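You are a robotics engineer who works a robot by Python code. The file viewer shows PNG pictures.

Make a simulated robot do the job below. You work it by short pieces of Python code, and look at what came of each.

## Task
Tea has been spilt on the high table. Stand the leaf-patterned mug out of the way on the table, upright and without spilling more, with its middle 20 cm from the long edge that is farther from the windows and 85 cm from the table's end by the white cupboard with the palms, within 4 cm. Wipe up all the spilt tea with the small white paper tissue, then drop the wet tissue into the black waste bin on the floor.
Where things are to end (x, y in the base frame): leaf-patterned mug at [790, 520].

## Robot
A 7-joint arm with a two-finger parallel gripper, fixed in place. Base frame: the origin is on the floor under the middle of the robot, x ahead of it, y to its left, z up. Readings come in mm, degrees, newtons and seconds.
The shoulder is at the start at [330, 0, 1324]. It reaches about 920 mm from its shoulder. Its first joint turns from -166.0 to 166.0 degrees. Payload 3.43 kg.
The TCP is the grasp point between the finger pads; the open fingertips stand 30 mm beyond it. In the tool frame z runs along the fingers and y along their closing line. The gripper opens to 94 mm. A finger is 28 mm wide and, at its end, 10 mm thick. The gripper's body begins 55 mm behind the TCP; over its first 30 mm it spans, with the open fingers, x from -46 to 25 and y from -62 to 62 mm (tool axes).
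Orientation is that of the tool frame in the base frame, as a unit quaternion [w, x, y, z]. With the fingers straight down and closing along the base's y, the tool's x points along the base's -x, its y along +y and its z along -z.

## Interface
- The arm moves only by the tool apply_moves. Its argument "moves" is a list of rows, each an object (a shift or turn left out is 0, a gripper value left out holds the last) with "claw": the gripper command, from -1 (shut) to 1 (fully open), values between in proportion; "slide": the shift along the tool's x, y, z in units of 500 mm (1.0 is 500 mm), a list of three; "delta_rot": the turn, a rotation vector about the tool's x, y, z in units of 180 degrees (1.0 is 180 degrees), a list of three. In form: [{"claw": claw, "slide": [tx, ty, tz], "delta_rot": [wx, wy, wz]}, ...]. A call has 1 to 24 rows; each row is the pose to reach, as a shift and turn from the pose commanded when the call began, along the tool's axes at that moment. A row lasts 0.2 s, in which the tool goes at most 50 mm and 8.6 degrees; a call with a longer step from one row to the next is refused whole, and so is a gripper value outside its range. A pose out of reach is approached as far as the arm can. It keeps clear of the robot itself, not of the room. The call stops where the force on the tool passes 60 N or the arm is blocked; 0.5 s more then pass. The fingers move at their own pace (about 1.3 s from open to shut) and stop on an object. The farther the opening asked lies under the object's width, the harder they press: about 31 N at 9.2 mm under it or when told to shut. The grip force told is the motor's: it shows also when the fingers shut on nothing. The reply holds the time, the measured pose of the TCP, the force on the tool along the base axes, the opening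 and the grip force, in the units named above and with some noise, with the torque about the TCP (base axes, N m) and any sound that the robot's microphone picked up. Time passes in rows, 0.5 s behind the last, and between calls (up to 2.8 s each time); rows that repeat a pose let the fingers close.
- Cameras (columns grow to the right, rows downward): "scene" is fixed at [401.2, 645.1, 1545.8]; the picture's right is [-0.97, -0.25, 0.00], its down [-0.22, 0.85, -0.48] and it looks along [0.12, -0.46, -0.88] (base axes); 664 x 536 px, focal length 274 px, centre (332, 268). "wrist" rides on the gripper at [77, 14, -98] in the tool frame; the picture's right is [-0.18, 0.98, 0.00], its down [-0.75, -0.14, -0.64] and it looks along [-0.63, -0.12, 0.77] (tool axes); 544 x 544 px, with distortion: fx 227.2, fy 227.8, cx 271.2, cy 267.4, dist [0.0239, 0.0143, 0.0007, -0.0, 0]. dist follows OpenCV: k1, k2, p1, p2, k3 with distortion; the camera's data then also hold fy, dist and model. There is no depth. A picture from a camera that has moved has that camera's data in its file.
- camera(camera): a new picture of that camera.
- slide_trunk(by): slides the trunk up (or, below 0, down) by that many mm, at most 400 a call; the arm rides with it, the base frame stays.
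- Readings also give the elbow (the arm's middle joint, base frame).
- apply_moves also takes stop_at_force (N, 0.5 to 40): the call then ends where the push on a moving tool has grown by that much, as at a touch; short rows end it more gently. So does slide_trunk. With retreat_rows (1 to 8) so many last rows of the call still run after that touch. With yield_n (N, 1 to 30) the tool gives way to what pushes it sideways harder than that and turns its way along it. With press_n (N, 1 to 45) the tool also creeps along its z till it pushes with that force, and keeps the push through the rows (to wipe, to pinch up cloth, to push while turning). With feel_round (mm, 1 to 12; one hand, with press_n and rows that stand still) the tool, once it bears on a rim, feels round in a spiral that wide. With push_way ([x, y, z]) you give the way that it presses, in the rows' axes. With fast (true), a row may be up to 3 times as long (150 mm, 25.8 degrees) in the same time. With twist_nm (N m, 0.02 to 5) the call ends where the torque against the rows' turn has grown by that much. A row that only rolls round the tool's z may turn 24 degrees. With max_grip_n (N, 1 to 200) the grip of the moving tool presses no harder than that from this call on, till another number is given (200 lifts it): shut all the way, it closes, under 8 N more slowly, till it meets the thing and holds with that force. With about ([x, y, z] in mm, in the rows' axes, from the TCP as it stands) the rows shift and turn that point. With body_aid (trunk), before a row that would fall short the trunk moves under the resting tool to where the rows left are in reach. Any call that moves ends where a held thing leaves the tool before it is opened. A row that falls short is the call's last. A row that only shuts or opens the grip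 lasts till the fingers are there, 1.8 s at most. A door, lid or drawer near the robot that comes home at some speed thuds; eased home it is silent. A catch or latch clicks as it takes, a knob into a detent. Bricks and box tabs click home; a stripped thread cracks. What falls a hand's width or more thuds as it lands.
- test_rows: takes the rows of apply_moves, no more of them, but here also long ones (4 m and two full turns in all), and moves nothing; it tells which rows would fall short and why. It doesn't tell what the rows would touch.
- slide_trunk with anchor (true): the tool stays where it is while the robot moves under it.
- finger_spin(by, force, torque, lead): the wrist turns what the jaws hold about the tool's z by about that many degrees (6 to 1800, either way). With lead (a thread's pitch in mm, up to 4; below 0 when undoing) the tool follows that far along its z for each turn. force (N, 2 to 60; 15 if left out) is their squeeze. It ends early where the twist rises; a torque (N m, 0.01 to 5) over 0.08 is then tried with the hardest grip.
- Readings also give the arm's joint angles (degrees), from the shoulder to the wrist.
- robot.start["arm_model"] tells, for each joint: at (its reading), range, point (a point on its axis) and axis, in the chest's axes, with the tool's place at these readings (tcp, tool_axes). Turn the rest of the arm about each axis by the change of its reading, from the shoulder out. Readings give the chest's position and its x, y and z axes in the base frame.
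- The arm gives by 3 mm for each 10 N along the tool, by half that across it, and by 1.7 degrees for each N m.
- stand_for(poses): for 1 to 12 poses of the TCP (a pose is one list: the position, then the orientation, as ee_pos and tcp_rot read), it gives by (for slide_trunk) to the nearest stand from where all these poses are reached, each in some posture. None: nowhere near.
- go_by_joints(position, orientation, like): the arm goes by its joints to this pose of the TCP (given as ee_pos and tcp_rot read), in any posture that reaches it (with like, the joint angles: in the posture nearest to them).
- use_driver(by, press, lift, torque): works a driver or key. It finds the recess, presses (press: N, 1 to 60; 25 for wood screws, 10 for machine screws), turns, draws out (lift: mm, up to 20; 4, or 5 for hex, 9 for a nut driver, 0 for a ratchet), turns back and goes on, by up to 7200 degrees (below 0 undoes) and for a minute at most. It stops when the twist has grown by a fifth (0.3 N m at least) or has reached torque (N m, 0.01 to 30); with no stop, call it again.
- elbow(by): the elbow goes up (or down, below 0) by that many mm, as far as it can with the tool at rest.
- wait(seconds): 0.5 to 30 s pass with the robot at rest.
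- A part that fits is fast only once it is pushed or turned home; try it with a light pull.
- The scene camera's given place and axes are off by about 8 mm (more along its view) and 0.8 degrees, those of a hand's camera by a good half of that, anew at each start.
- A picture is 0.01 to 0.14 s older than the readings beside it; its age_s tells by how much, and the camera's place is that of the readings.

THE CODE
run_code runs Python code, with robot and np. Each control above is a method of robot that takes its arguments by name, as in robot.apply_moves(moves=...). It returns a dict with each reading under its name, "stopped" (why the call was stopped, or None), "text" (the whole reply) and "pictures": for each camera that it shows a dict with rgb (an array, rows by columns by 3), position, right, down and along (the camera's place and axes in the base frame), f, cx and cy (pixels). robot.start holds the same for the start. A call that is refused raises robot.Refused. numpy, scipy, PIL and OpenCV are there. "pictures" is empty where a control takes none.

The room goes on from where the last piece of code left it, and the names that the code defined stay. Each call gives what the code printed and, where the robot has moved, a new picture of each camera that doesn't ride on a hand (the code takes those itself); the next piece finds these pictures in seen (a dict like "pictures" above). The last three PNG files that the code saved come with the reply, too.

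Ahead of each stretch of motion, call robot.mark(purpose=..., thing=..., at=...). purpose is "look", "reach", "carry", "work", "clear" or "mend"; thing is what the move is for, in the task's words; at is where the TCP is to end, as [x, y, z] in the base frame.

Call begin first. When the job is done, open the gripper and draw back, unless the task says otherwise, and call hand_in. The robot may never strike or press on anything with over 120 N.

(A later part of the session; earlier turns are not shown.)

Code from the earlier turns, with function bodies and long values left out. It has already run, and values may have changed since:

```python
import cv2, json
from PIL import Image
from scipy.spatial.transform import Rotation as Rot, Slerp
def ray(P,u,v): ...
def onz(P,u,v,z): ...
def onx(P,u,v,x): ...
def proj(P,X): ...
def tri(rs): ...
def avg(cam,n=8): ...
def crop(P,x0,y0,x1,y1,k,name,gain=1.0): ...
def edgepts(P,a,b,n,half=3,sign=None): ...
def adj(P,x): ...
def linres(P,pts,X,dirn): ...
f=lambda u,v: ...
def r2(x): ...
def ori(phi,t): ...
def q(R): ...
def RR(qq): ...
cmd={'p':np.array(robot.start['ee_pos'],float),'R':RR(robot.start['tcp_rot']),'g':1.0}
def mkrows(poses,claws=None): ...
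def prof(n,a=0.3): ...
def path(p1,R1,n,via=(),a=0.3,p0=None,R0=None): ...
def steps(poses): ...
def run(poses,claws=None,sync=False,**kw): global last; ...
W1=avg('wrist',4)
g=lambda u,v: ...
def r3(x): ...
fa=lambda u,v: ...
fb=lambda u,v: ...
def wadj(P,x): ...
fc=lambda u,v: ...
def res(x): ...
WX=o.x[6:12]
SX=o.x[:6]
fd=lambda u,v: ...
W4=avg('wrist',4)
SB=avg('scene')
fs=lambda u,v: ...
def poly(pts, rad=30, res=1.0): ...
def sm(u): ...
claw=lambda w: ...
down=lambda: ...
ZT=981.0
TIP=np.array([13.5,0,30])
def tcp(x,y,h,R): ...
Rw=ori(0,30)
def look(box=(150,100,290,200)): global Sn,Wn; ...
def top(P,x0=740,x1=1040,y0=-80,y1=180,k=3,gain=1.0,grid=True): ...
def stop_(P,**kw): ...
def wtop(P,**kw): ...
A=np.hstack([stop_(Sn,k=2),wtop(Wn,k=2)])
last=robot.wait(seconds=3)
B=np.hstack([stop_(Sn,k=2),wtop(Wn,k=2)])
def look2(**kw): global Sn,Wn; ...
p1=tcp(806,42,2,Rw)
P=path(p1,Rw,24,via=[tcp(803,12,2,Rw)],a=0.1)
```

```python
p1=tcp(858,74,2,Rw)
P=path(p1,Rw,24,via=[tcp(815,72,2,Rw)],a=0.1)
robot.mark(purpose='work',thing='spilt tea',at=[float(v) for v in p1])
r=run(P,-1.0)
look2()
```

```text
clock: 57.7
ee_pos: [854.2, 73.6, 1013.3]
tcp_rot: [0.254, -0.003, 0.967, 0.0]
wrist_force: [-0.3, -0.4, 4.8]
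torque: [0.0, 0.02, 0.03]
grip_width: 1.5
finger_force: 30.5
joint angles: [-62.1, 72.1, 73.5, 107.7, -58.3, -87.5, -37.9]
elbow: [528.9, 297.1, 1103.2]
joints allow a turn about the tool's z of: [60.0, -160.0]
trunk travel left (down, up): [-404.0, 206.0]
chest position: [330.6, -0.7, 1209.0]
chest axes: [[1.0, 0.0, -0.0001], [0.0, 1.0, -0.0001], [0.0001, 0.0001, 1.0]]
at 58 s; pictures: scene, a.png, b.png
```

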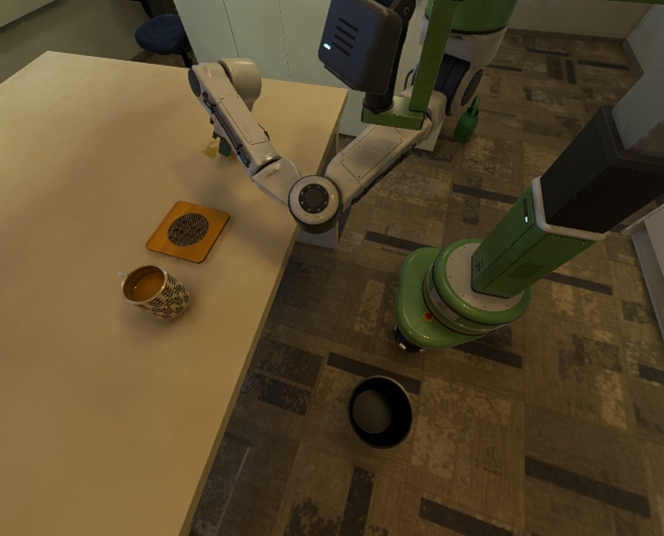

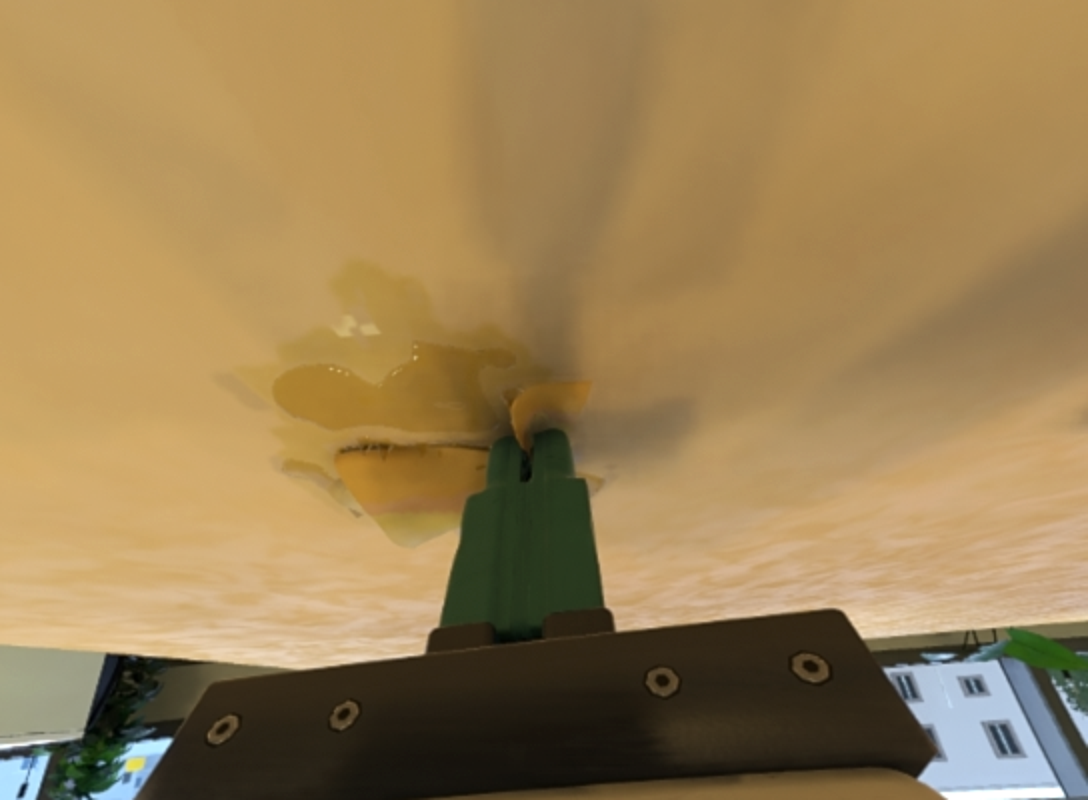

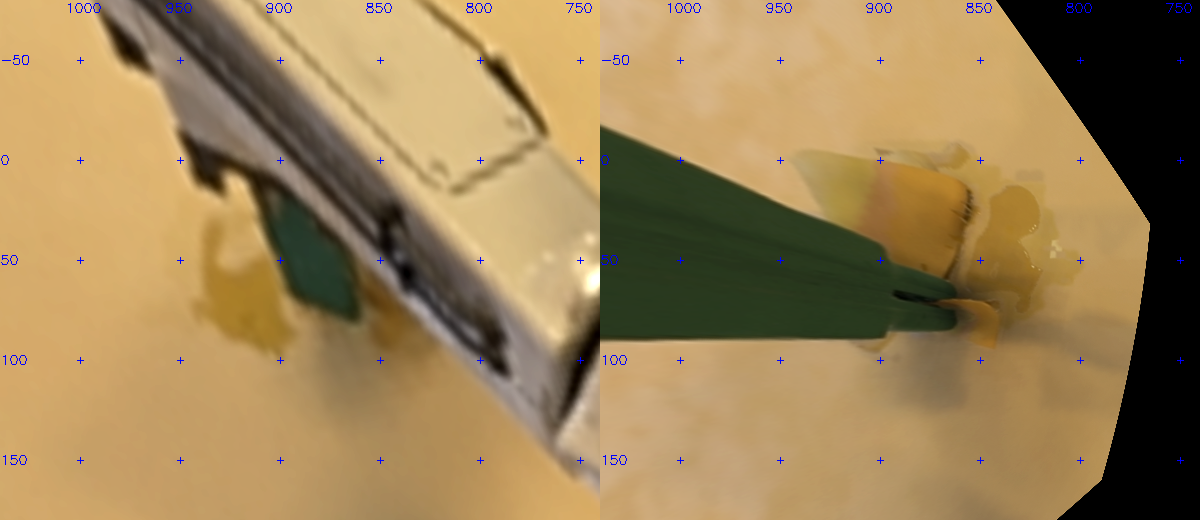

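```python
Rw=ori(0,8)
p1=tcp(880,104,5,Rw)
P=path(p1,Rw,24,via=[cmd['p']+[1,3,4],(cmd['p']+p1)/2+[0,0,3]],a=0.1)
print([round(float((p+R.apply(TIP))[2]-ZT),1) for p,R in P])
robot.mark(purpose='work',thing='spilt tea',at=[float(v) for v in p1])
r=run(P,-1.0)
look2()
```

```text
[2.3, 3.2, 3.8, 4.3, 4.5, 4.7, 4.9, 5.0, 5.1, 5.1, 5.2, 5.2, 5.2, 5.2, 5.2, 5.2, 5.2, 5.1, 5.1, 5.1, 5.1, 5.0, 5.0, 5.0]
clock: 62.8
ee_pos: [889.9, 103.3, 1015.6]
tcp_rot: [0.067, -0.003, 0.998, -0.001]
wrist_force: [-0.3, 0.1, 0.3]
torque: [-0.01, 0.0, 0.03]
grip_width: 1.5
finger_force: 31.1
joint angles: [-51.9, 78.3, 72.2, 81.0, -71.8, -98.2, -24.9]
elbow: [585.0, 264.3, 1145.5]
joints allow a turn about the tool's z of: [90.0, -150.0]
trunk travel left (down, up): [-404.0, 206.0]
chest position: [330.7, -0.7, 1209.1]
chest axes: [[1.0, 0.0, -0.0002], [0.0, 1.0, -0.0001], [0.0002, 0.0001, 1.0]]
at 63 s; pictures: scene, a.png, b.png
```

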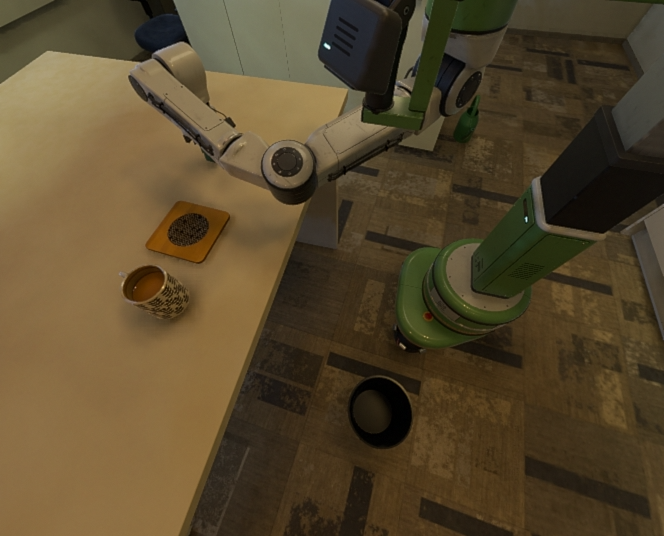

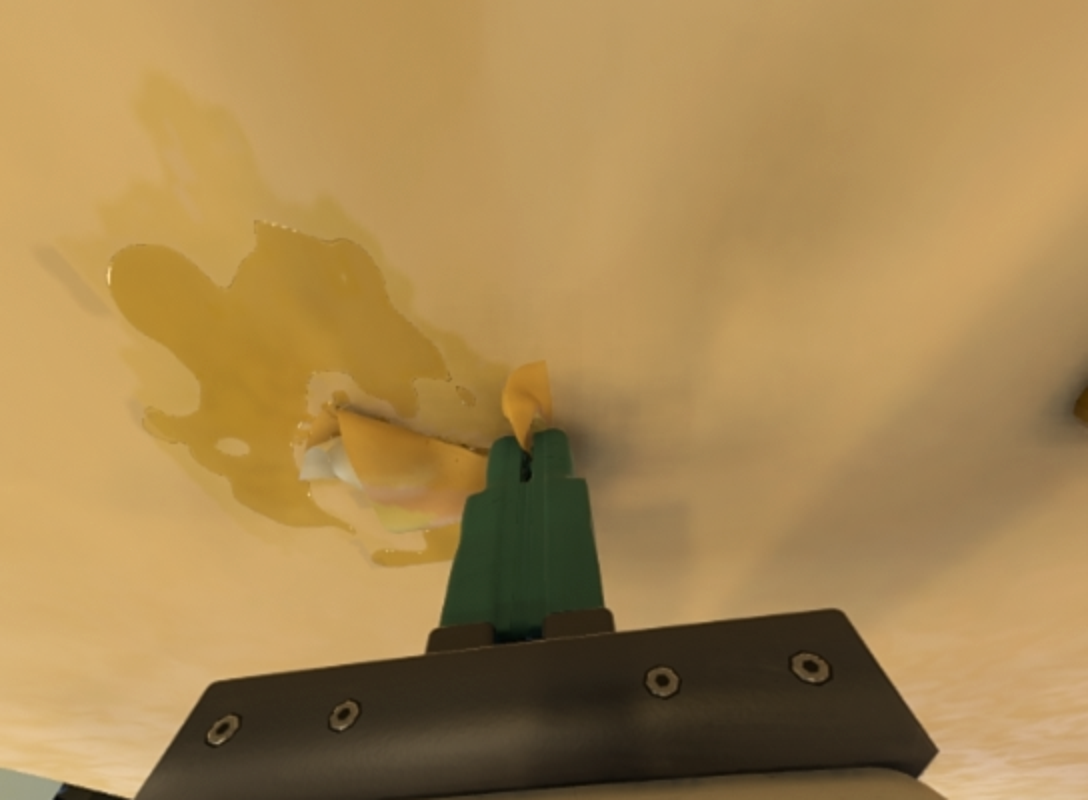

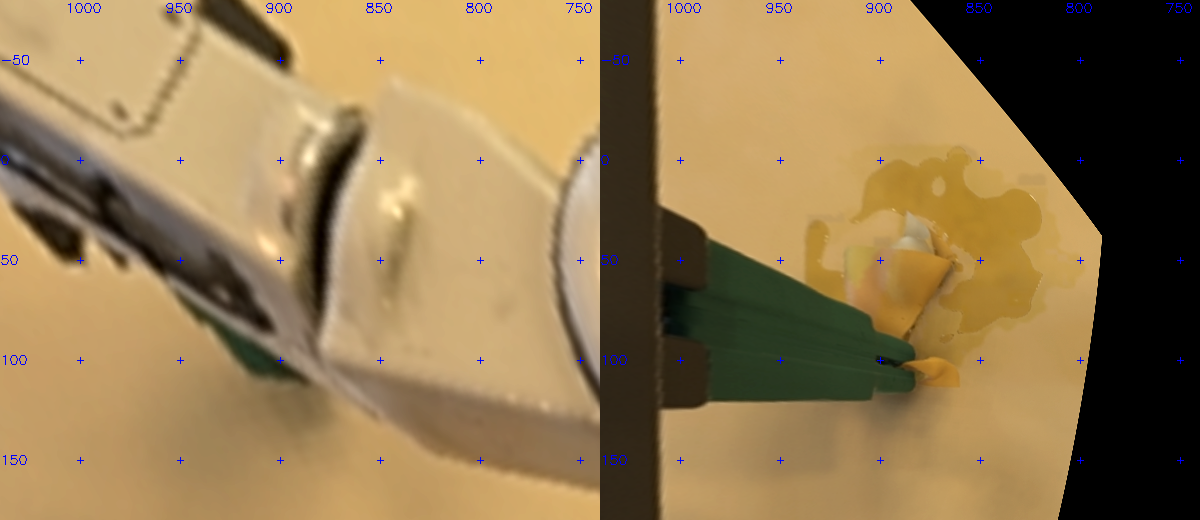

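```python
Wp=Wn
last=robot.wait(seconds=6)
Wn=avg('wrist',4)
def cr(P,b,k): return np.array(Image.fromarray(P['rgb'][b[1]:b[3],b[0]:b[2]]).resize(((b[2]-b[0])*k,(b[3]-b[1])*k),Image.BICUBIC))
b=(40,100,320,300)
Image.fromarray(np.vstack([cr(Wp,b,4),cr(Wn,b,4)])).save('a.png')
def od(P):
    im=top(wadj(P,WX),k=1,grid=False).astype(float)+1
    return np.log(im[...,0]/im[...,2])
for nm,P in (('W1',W1),('W4',W4),('Wp',Wp),('Wn',Wn)):
    d=od(P);print(nm,[round(d[y+80,1040-x],2) for x,y in [(850,-50),(850,140),(845,40),(830,25),(850,60),(880,10),(890,15),(810,55)]])
```

```text
W1 [np.float64(0.7), np.float64(0.0), np.float64(4.17), np.float64(3.39), np.float64(3.32), np.float64(1.06), np.float64(0.82), np.float64(0.75)]
W4 [np.float64(0.7), np.float64(0.0), np.float64(4.92), np.float64(4.92), np.float64(4.93), np.float64(3.53), np.float64(0.93), np.float64(0.67)]
Wp [np.float64(0.0), np.float64(0.72), np.float64(1.41), np.float64(1.34), np.float64(1.28), np.float64(1.31), np.float64(1.33), np.float64(0.85)]
Wn [np.float64(0.0), np.float64(0.71), np.float64(1.32), np.float64(1.35), np.float64(1.2), np.float64(1.28), np.float64(1.33), np.float64(0.79)]
at 69 s; pictures: scene, a.png
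```

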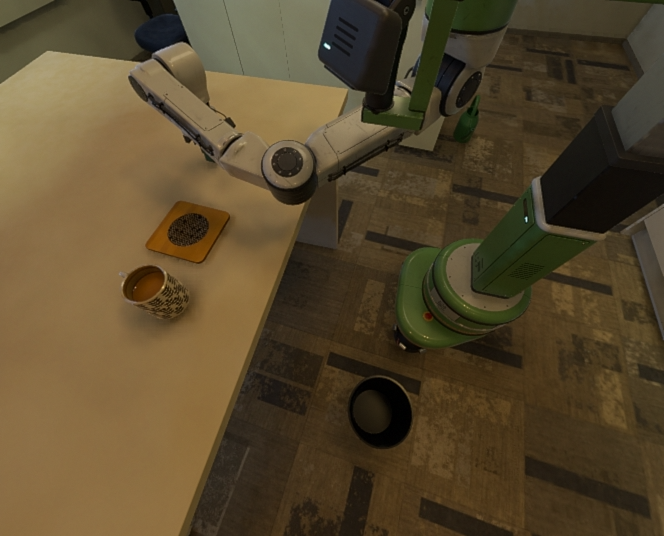

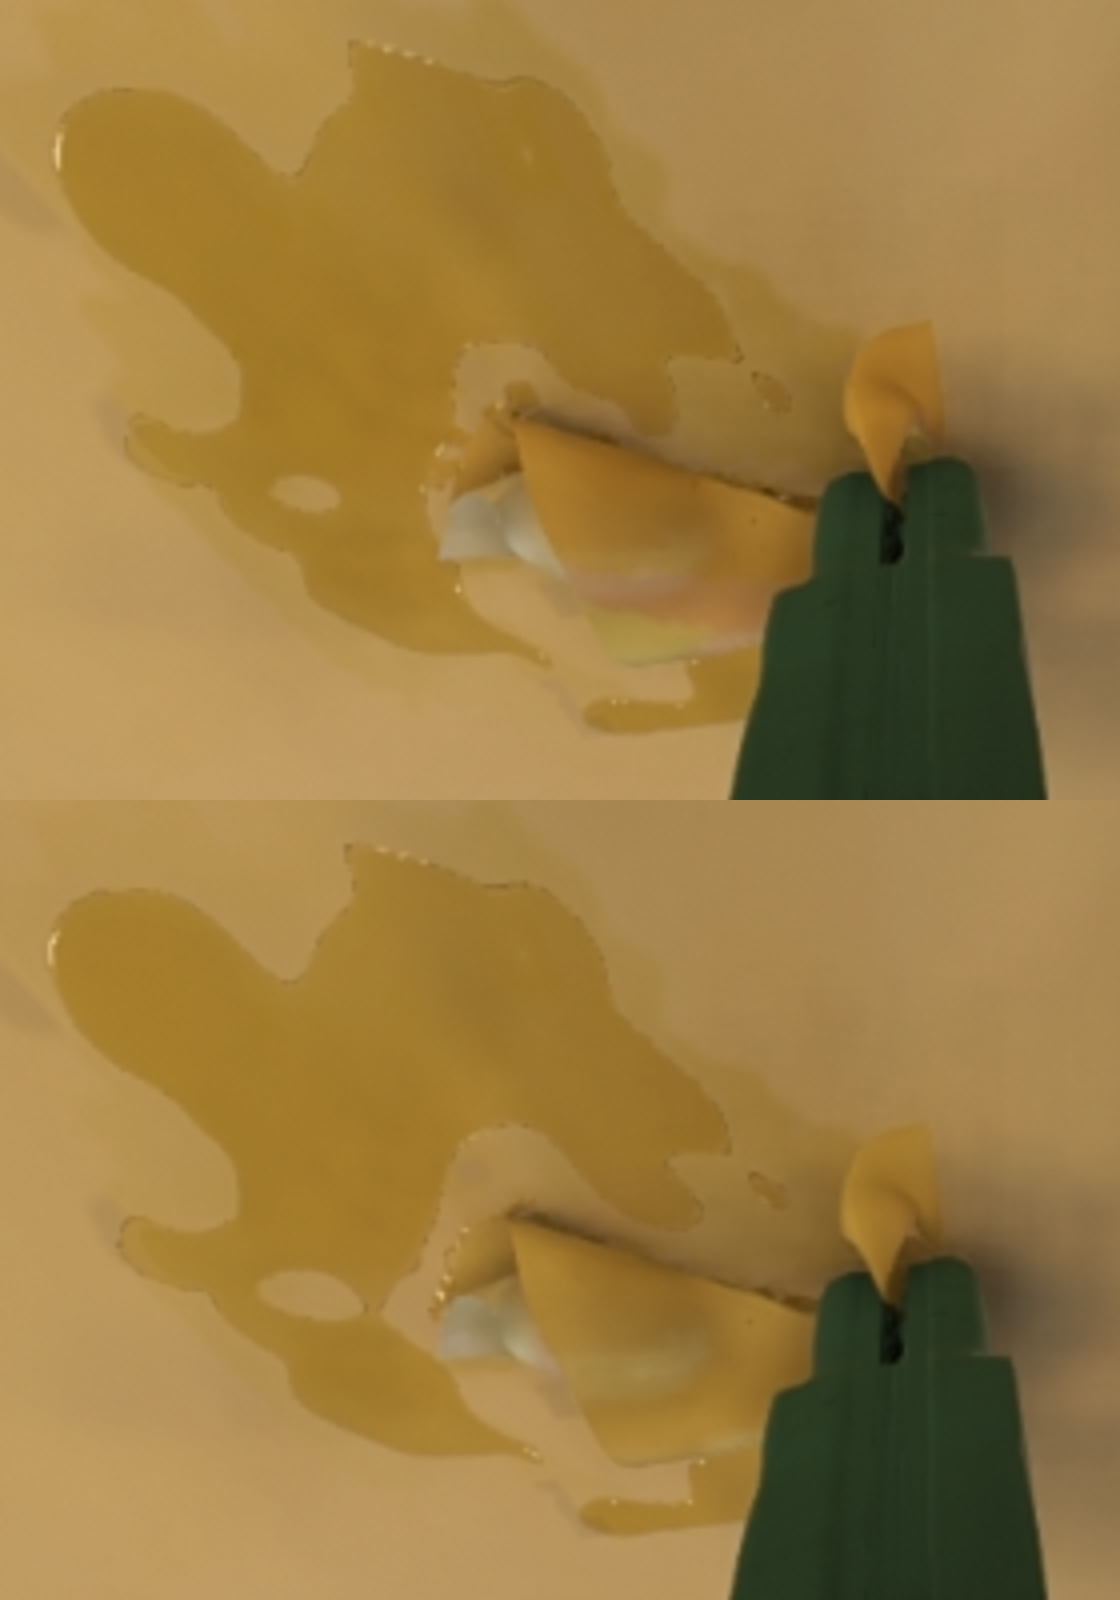

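```python
def wipe(pts,h=3.5,speed=10,R=None,rad=20):
    R=cmd['R'] if R is None else R
    way=[cmd['p']]+[tcp(p[0],p[1],p[2] if len(p)>2 else h,R) for p in pts]
    fn,L=poly(way,rad=rad);n=max(3,int(round(L/speed/0.2)))
    sl=Slerp([0,1],Rot.concatenate([cmd['R'],R]))
    P=[(fn(s*L),sl(min(1,s))) for s in prof(n,min(0.3,2.5/n))]
    robot.mark(purpose='work',thing='spilt tea',at=[float(v) for v in way[-1]])
    k=int(np.ceil(n/24))
    import io,contextlib
    for idx in np.array_split(np.arange(n),k):
        with contextlib.redirect_stdout(io.StringIO()): r=run([P[i] for i in idx],-1.0)
        print(r['clock'],r['ee_pos'],r['wrist_force'],r['grip_width'],r['elbow'],r['stopped'])
        if r['stopped'] or np.linalg.norm(r['wrist_force'])>15: print(r['text']);break
wipe([(925,102),(942,75),(940,48)],R=Rw)
look2()
```

```text
72.6 [922.1, 102.7, 1014.5] [-1.2, 1.8, 1.6] 1.5 [604.5, 244.9, 1150.7] None
76.4 [947.5, 79.0, 1014.0] [-0.3, 0.7, 0.6] 1.5 [628.1, 219.4, 1158.7] None
79.8 [949.6, 48.5, 1013.9] [0.4, 0.7, 1.4] 1.5 [636.4, 203.9, 1158.7] None
at 80 s; pictures: scene, a.png, b.png
```

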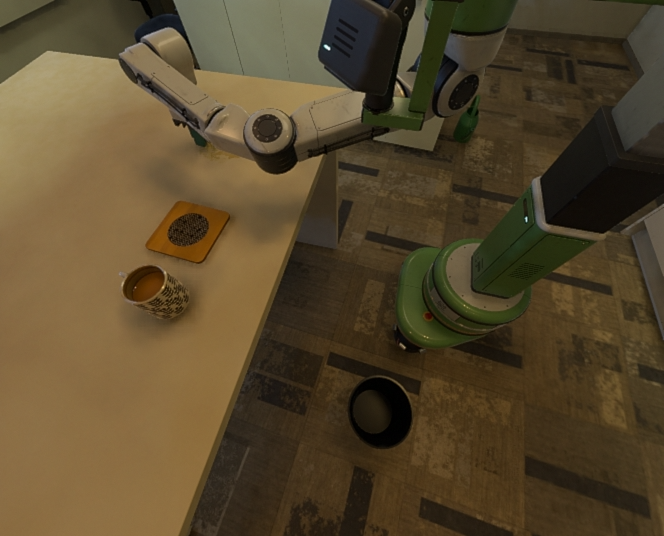

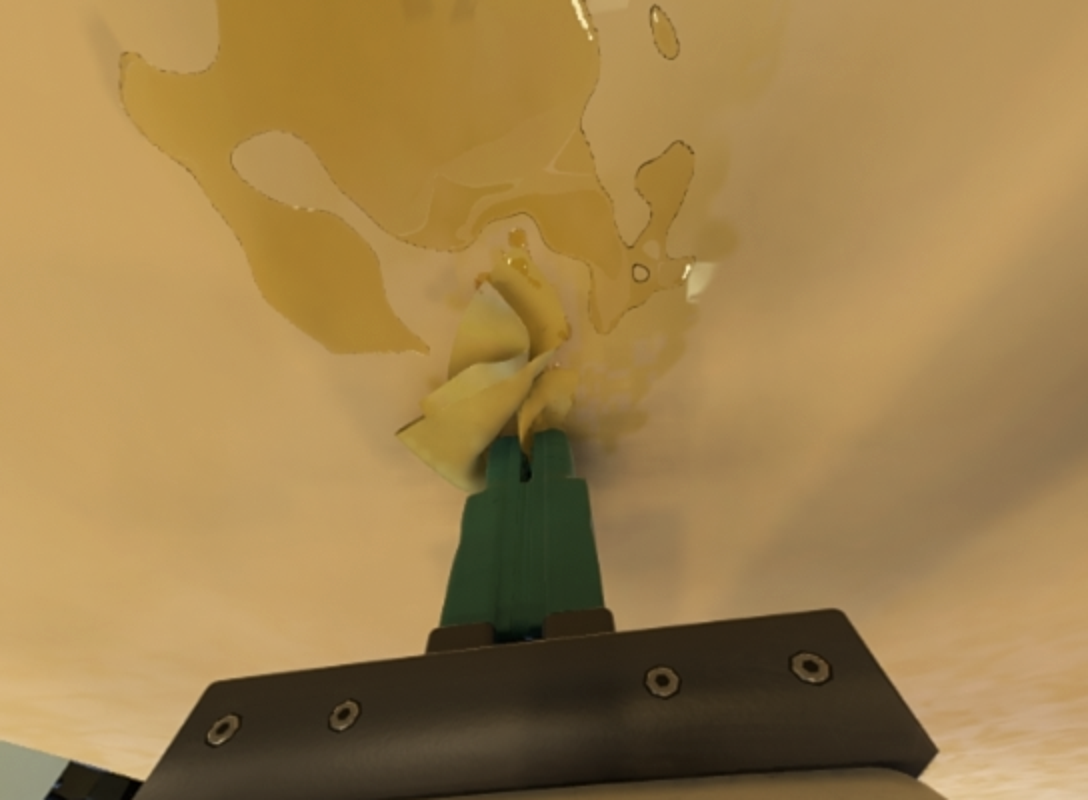

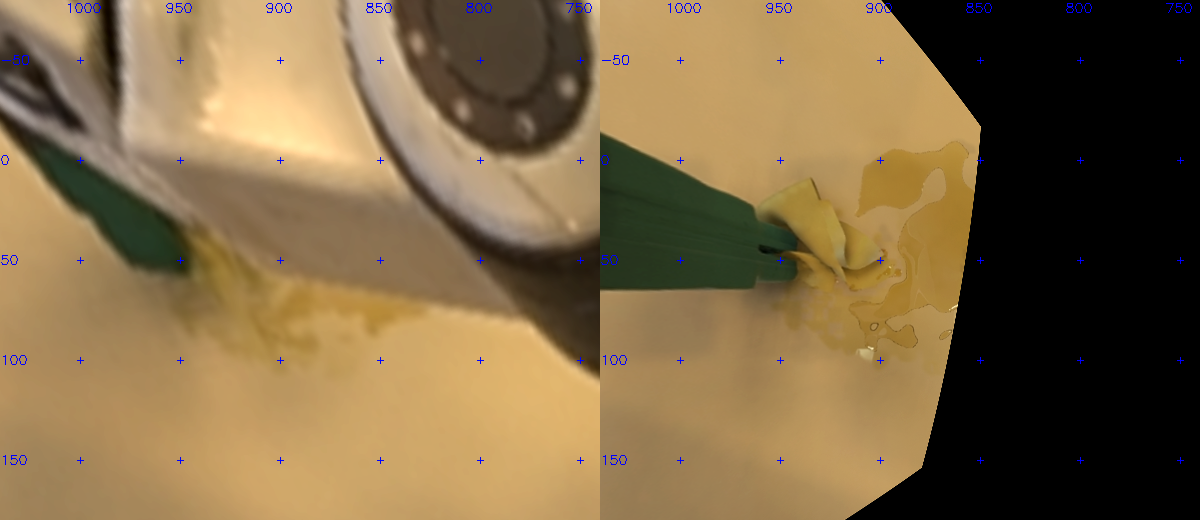

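```python
wipe([(915,14),(865,8),(835,20)],R=Rw,speed=9)
look2()
```

```text
84.8 [923.9, 16.4, 1015.1] [1.4, -0.1, 1.7] 1.5 [632.0, 209.0, 1153.8] None
89.9 [883.5, 9.5, 1013.6] [-0.5, -0.6, 1.2] 1.5 [621.1, 225.8, 1144.6] None
94.6 [844.7, 19.3, 1014.3] [0.5, -0.2, 0.5] 1.5 [596.5, 249.3, 1131.6] None
at 95 s; pictures: scene, a.png, b.png
```

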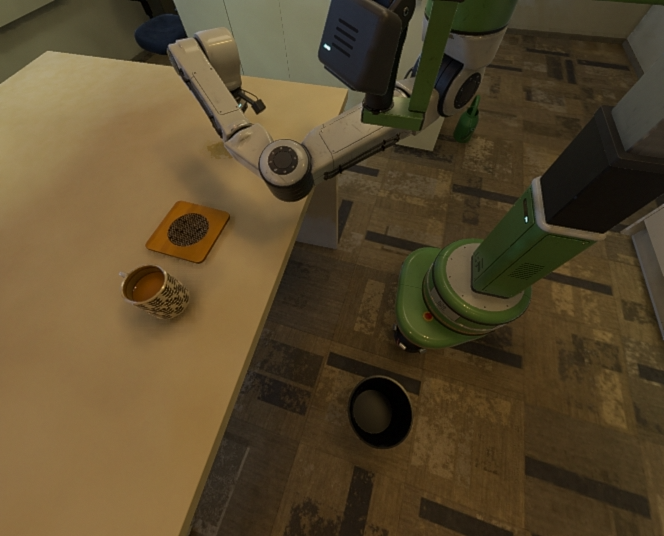

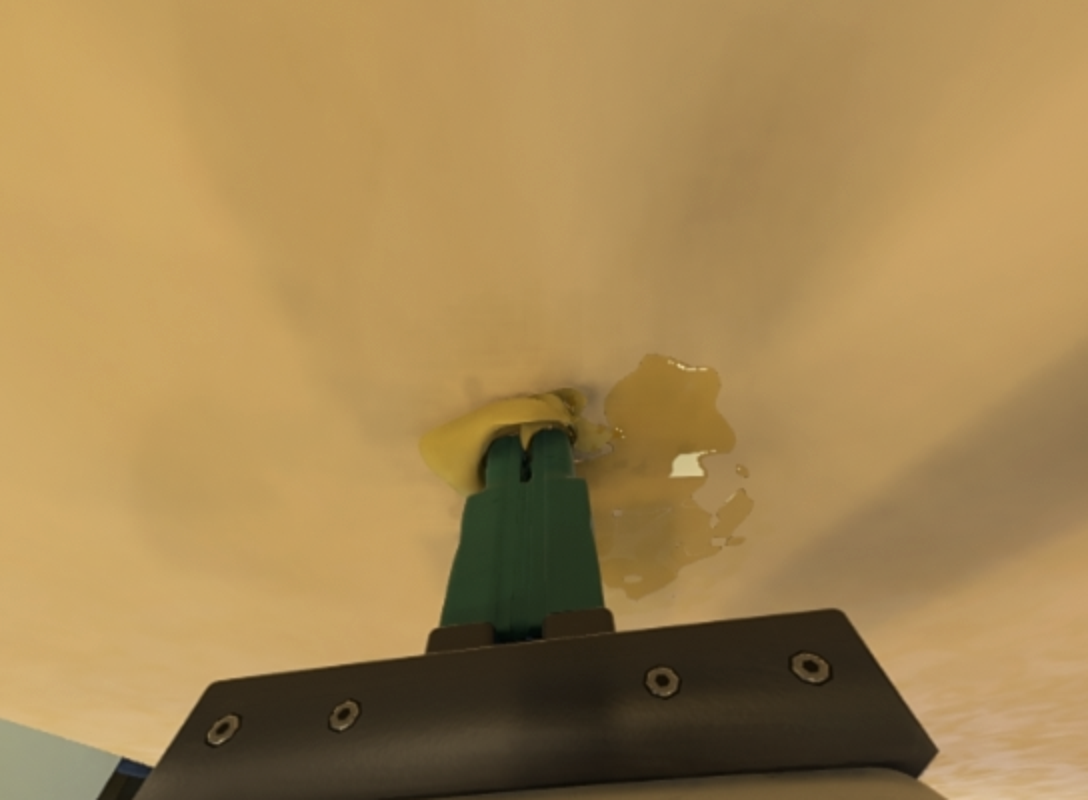

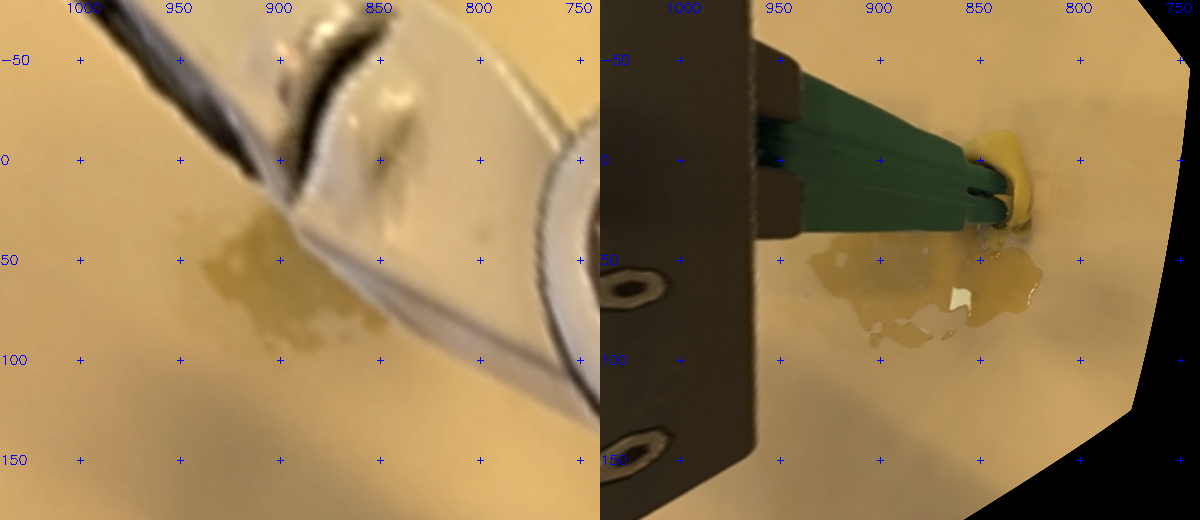

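```python
wipe([(822,58),(860,66),(895,68)],R=Rw,speed=8,h=4.5)
look2()
```

```text
99.4 [839.5, 51.9, 1014.5] [0.8, -0.2, 1.1] 1.5 [579.4, 275.7, 1151.9] None
104.1 [870.2, 63.1, 1013.6] [-0.1, -0.2, 0.8] 1.5 [586.7, 263.5, 1155.1] None
108.9 [905.5, 67.2, 1015.6] [-1.3, 0.1, -0.1] 1.5 [605.6, 243.9, 1157.6] None
at 109 s; pictures: scene, a.png, b.png
```

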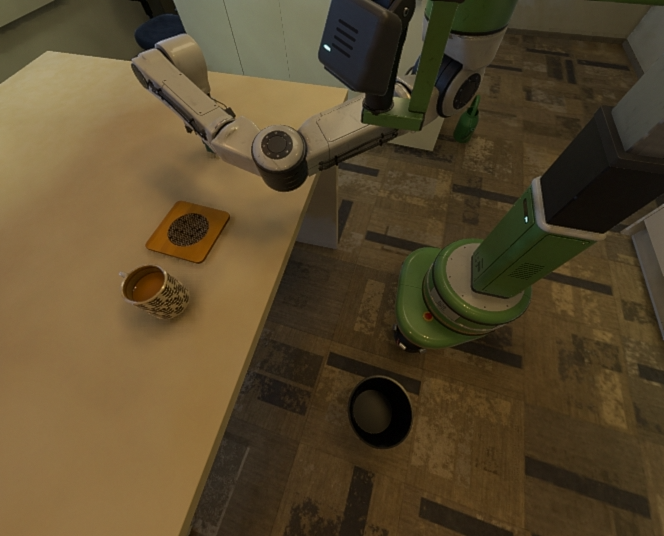

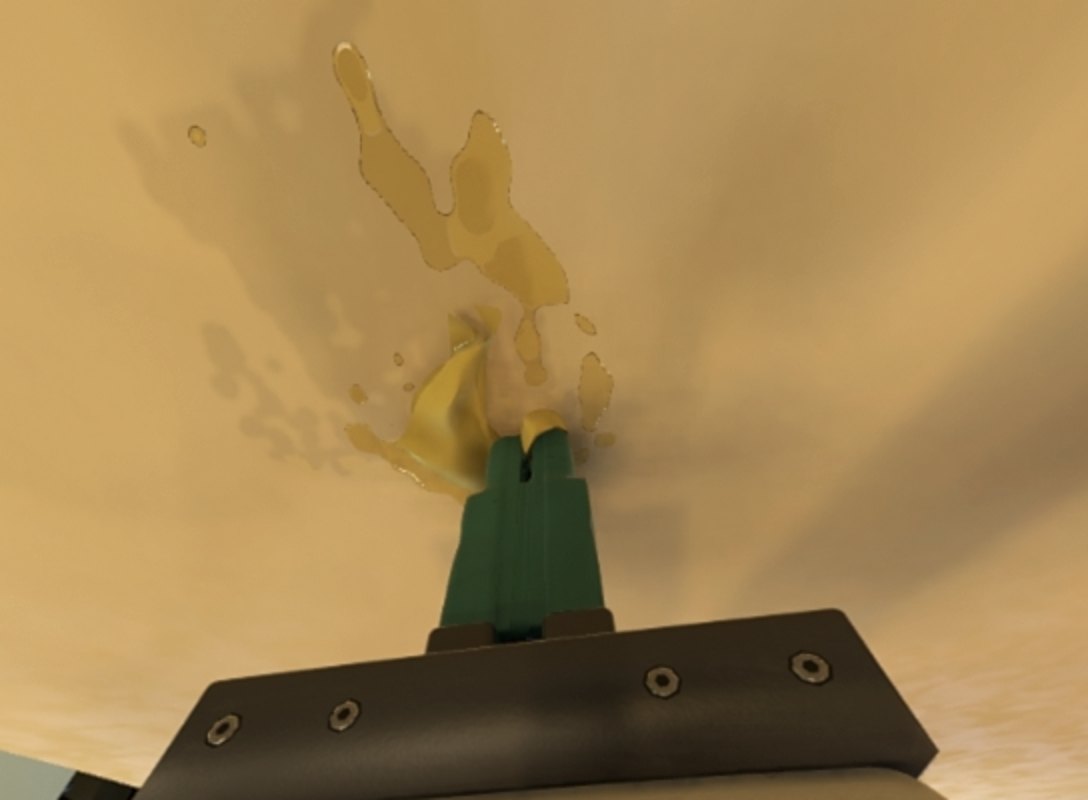

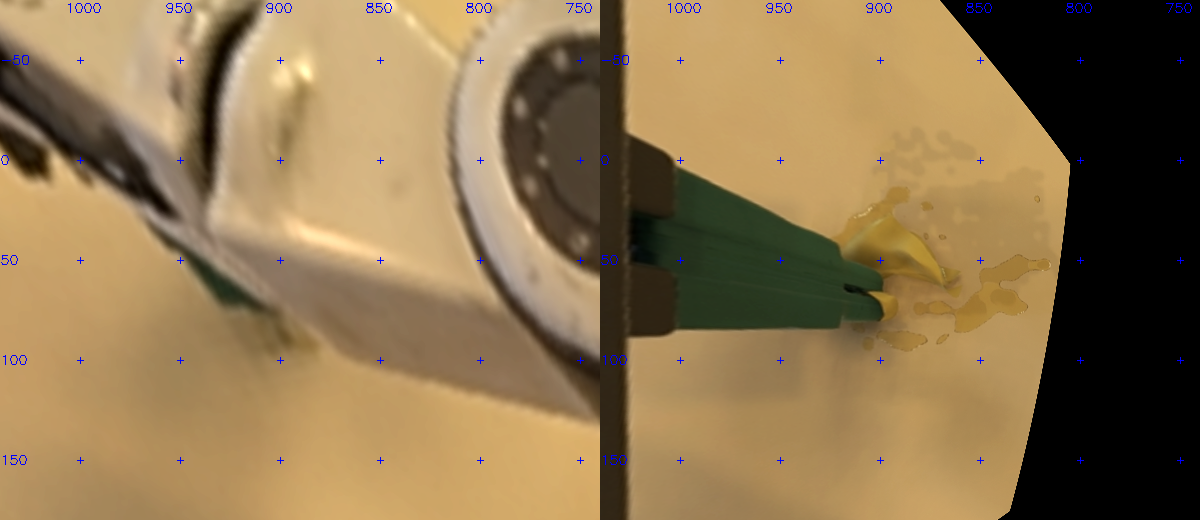

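```python
wipe([(938,68),(936,34),(892,30),(895,100)],R=Rw,speed=10,h=4)
look2()
```

```text
113.8 [944.9, 58.6, 1014.5] [-0.1, 1.0, 0.7] 1.5 [629.2, 218.0, 1166.4] None
118.5 [922.9, 33.0, 1014.8] [0.3, -0.8, 0.8] 1.5 [629.6, 217.8, 1167.1] None
123.0 [903.4, 58.5, 1014.2] [-0.5, -0.1, 0.8] 1.5 [607.6, 243.5, 1158.5] None
127.5 [902.8, 99.8, 1014.3] [0.7, -0.6, 1.0] 1.5 [593.3, 260.0, 1154.5] None
at 128 s; pictures: scene, a.png, b.png
```

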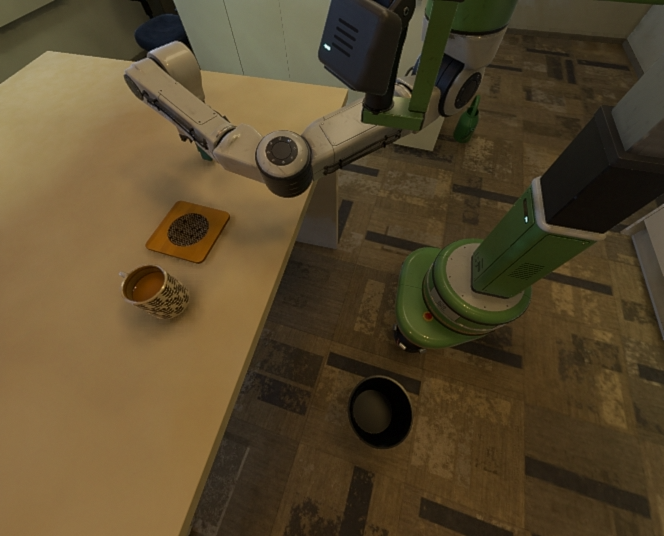

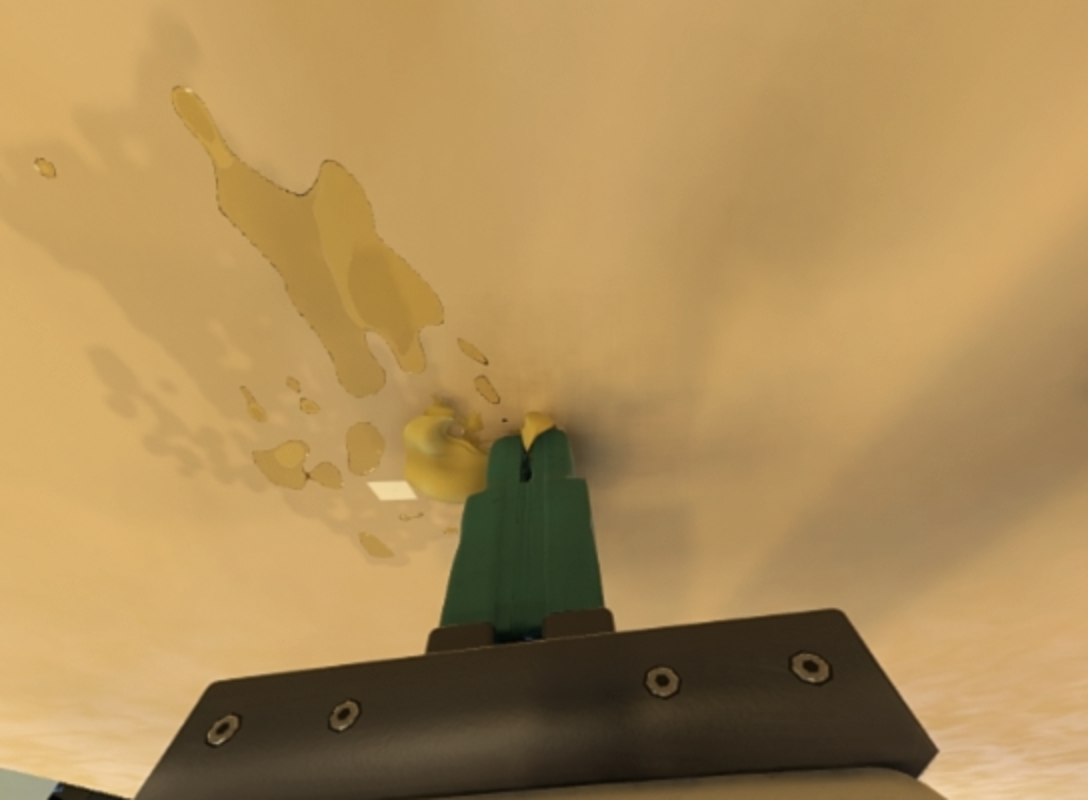

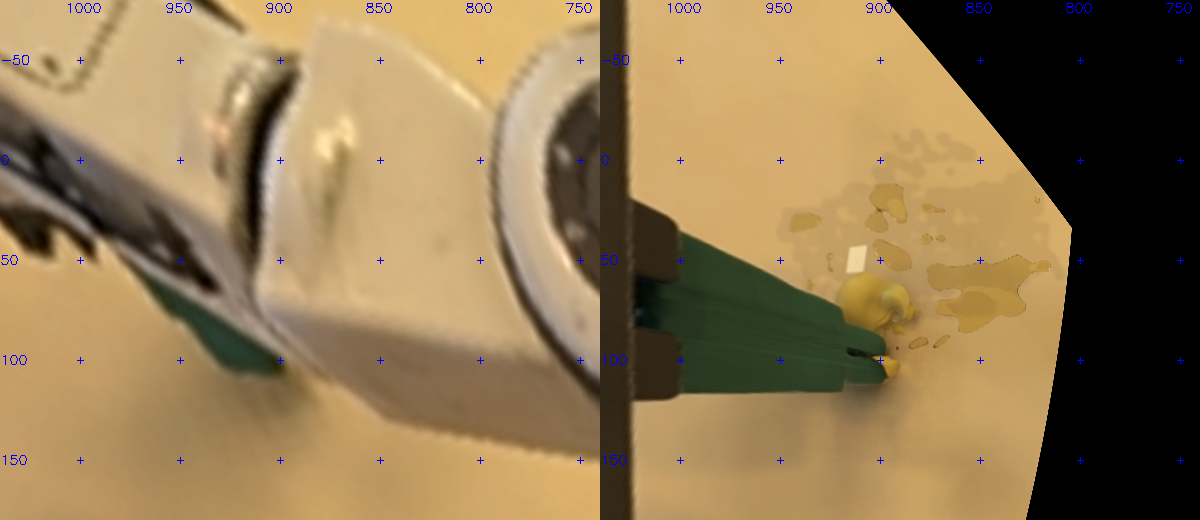

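```python
wipe([(850,92),(822,80),(806,62),(835,58),(888,62)],R=Rw,speed=8,h=3,rad=12)
look2()
def odmap(P,k=3,**kw):
    im=top(wadj(P,WX),k=k,grid=False,**kw).astype(float)+1
    d=np.log(im[...,0]/im[...,2]);bg=np.median(d[(im[...,0]>120)])
    v=np.clip((d-bg+.05)/.5,0,1);return cv2.applyColorMap((v*255).astype(np.uint8),cv2.COLORMAP_TURBO)[...,::-1]
Image.fromarray(odmap(Wn)).save('c.png')
```

```text
132.1 [871.8, 93.3, 1013.3] [1.2, 0.9, 1.6] 1.5 [574.9, 273.9, 1152.9] None
136.9 [836.4, 80.9, 1014.5] [0.9, 0.0, 0.6] 1.5 [559.7, 285.3, 1151.3] None
141.7 [830.7, 58.6, 1013.9] [-1.1, -0.9, 1.1] 1.5 [568.8, 281.8, 1144.4] None
146.7 [865.5, 58.5, 1014.2] [-0.8, 0.1, 1.9] 1.5 [584.4, 264.8, 1152.8] None
151.1 [898.0, 61.5, 1013.7] [-1.5, 0.8, 3.2] 1.5 [604.1, 245.3, 1154.8] None
at 151 s; pictures: scene, a.png, b.png, c.png
```

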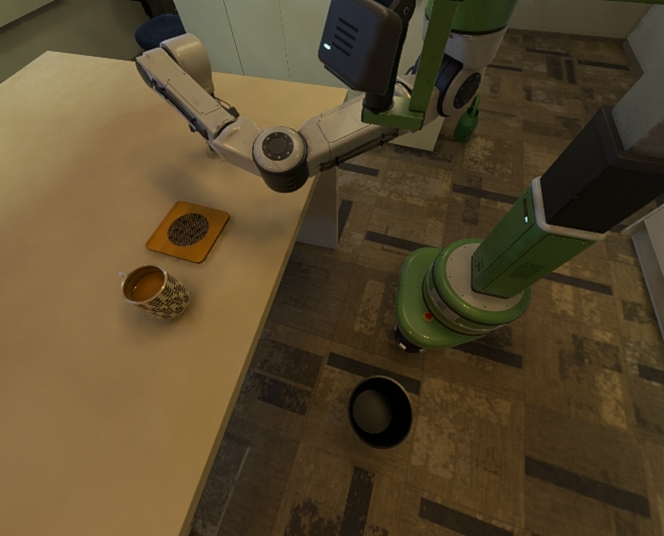

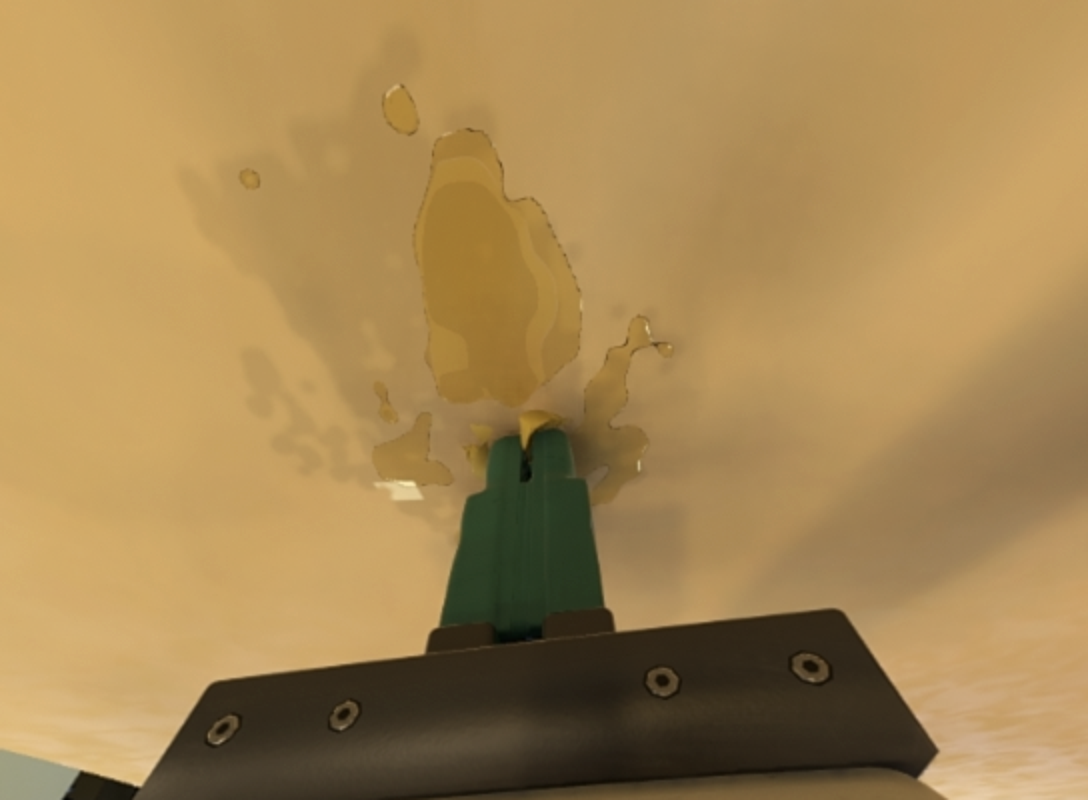

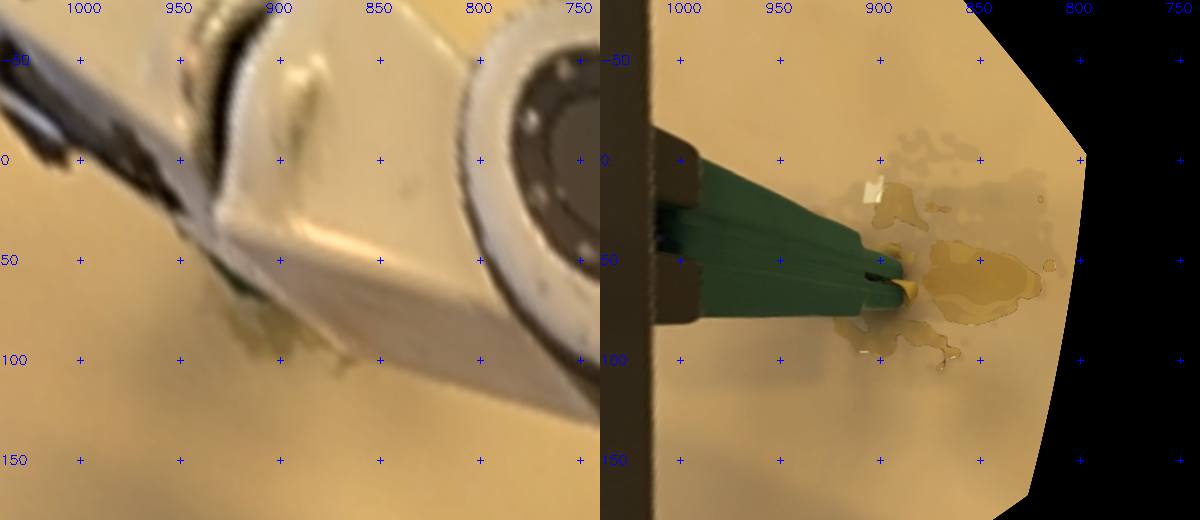

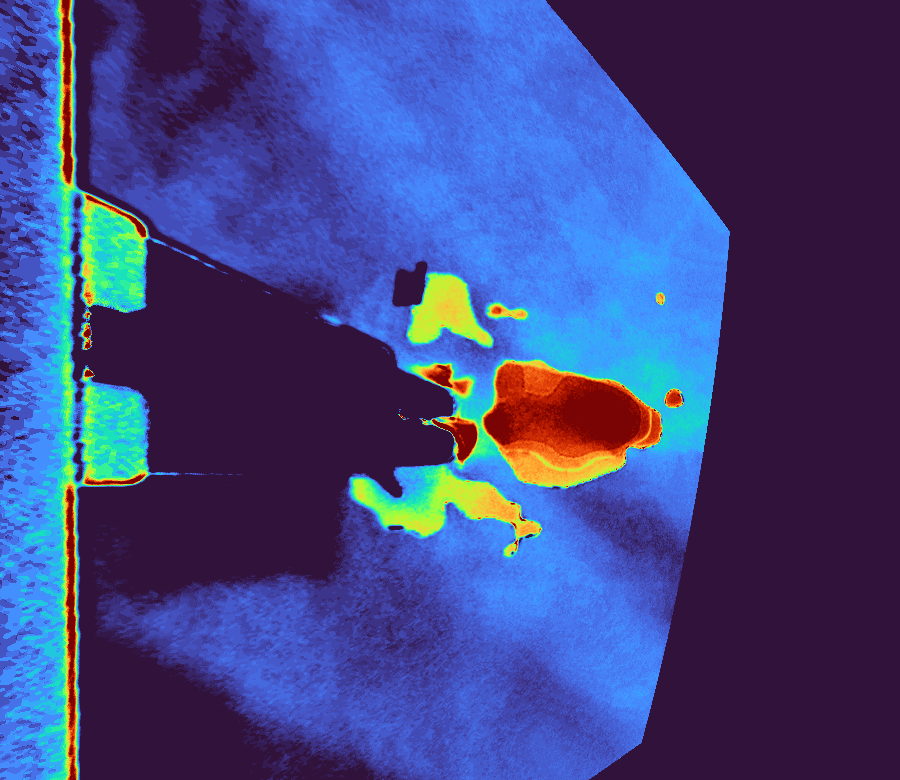

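```python
p1=tcp(880,62,40,Rw)
robot.mark(purpose='work',thing='spilt tea',at=[float(v) for v in p1])
r=run(path(p1,Rw,6),-1.0)
look2()
```

```text
clock: 152.5
ee_pos: [890.3, 61.8, 1050.5]
tcp_rot: [0.067, -0.004, 0.998, -0.001]
wrist_force: [-0.2, -0.9, 0.1]
torque: [0.02, 0.01, 0.03]
grip_width: 1.5
finger_force: 30.9
joint angles: [-48.2, 83.7, 73.6, 81.8, -77.1, -98.5, -31.1]
elbow: [603.7, 252.8, 1176.9]
joints allow a turn about the tool's z of: [20.0, -140.0]
trunk travel left (down, up): [-404.0, 206.0]
chest position: [330.2, -0.4, 1208.7]
chest axes: [[1.0, 0.0, -0.0002], [0.0, 1.0, -0.0001], [0.0002, 0.0001, 1.0]]
at 153 s; pictures: scene, a.png, b.png
```

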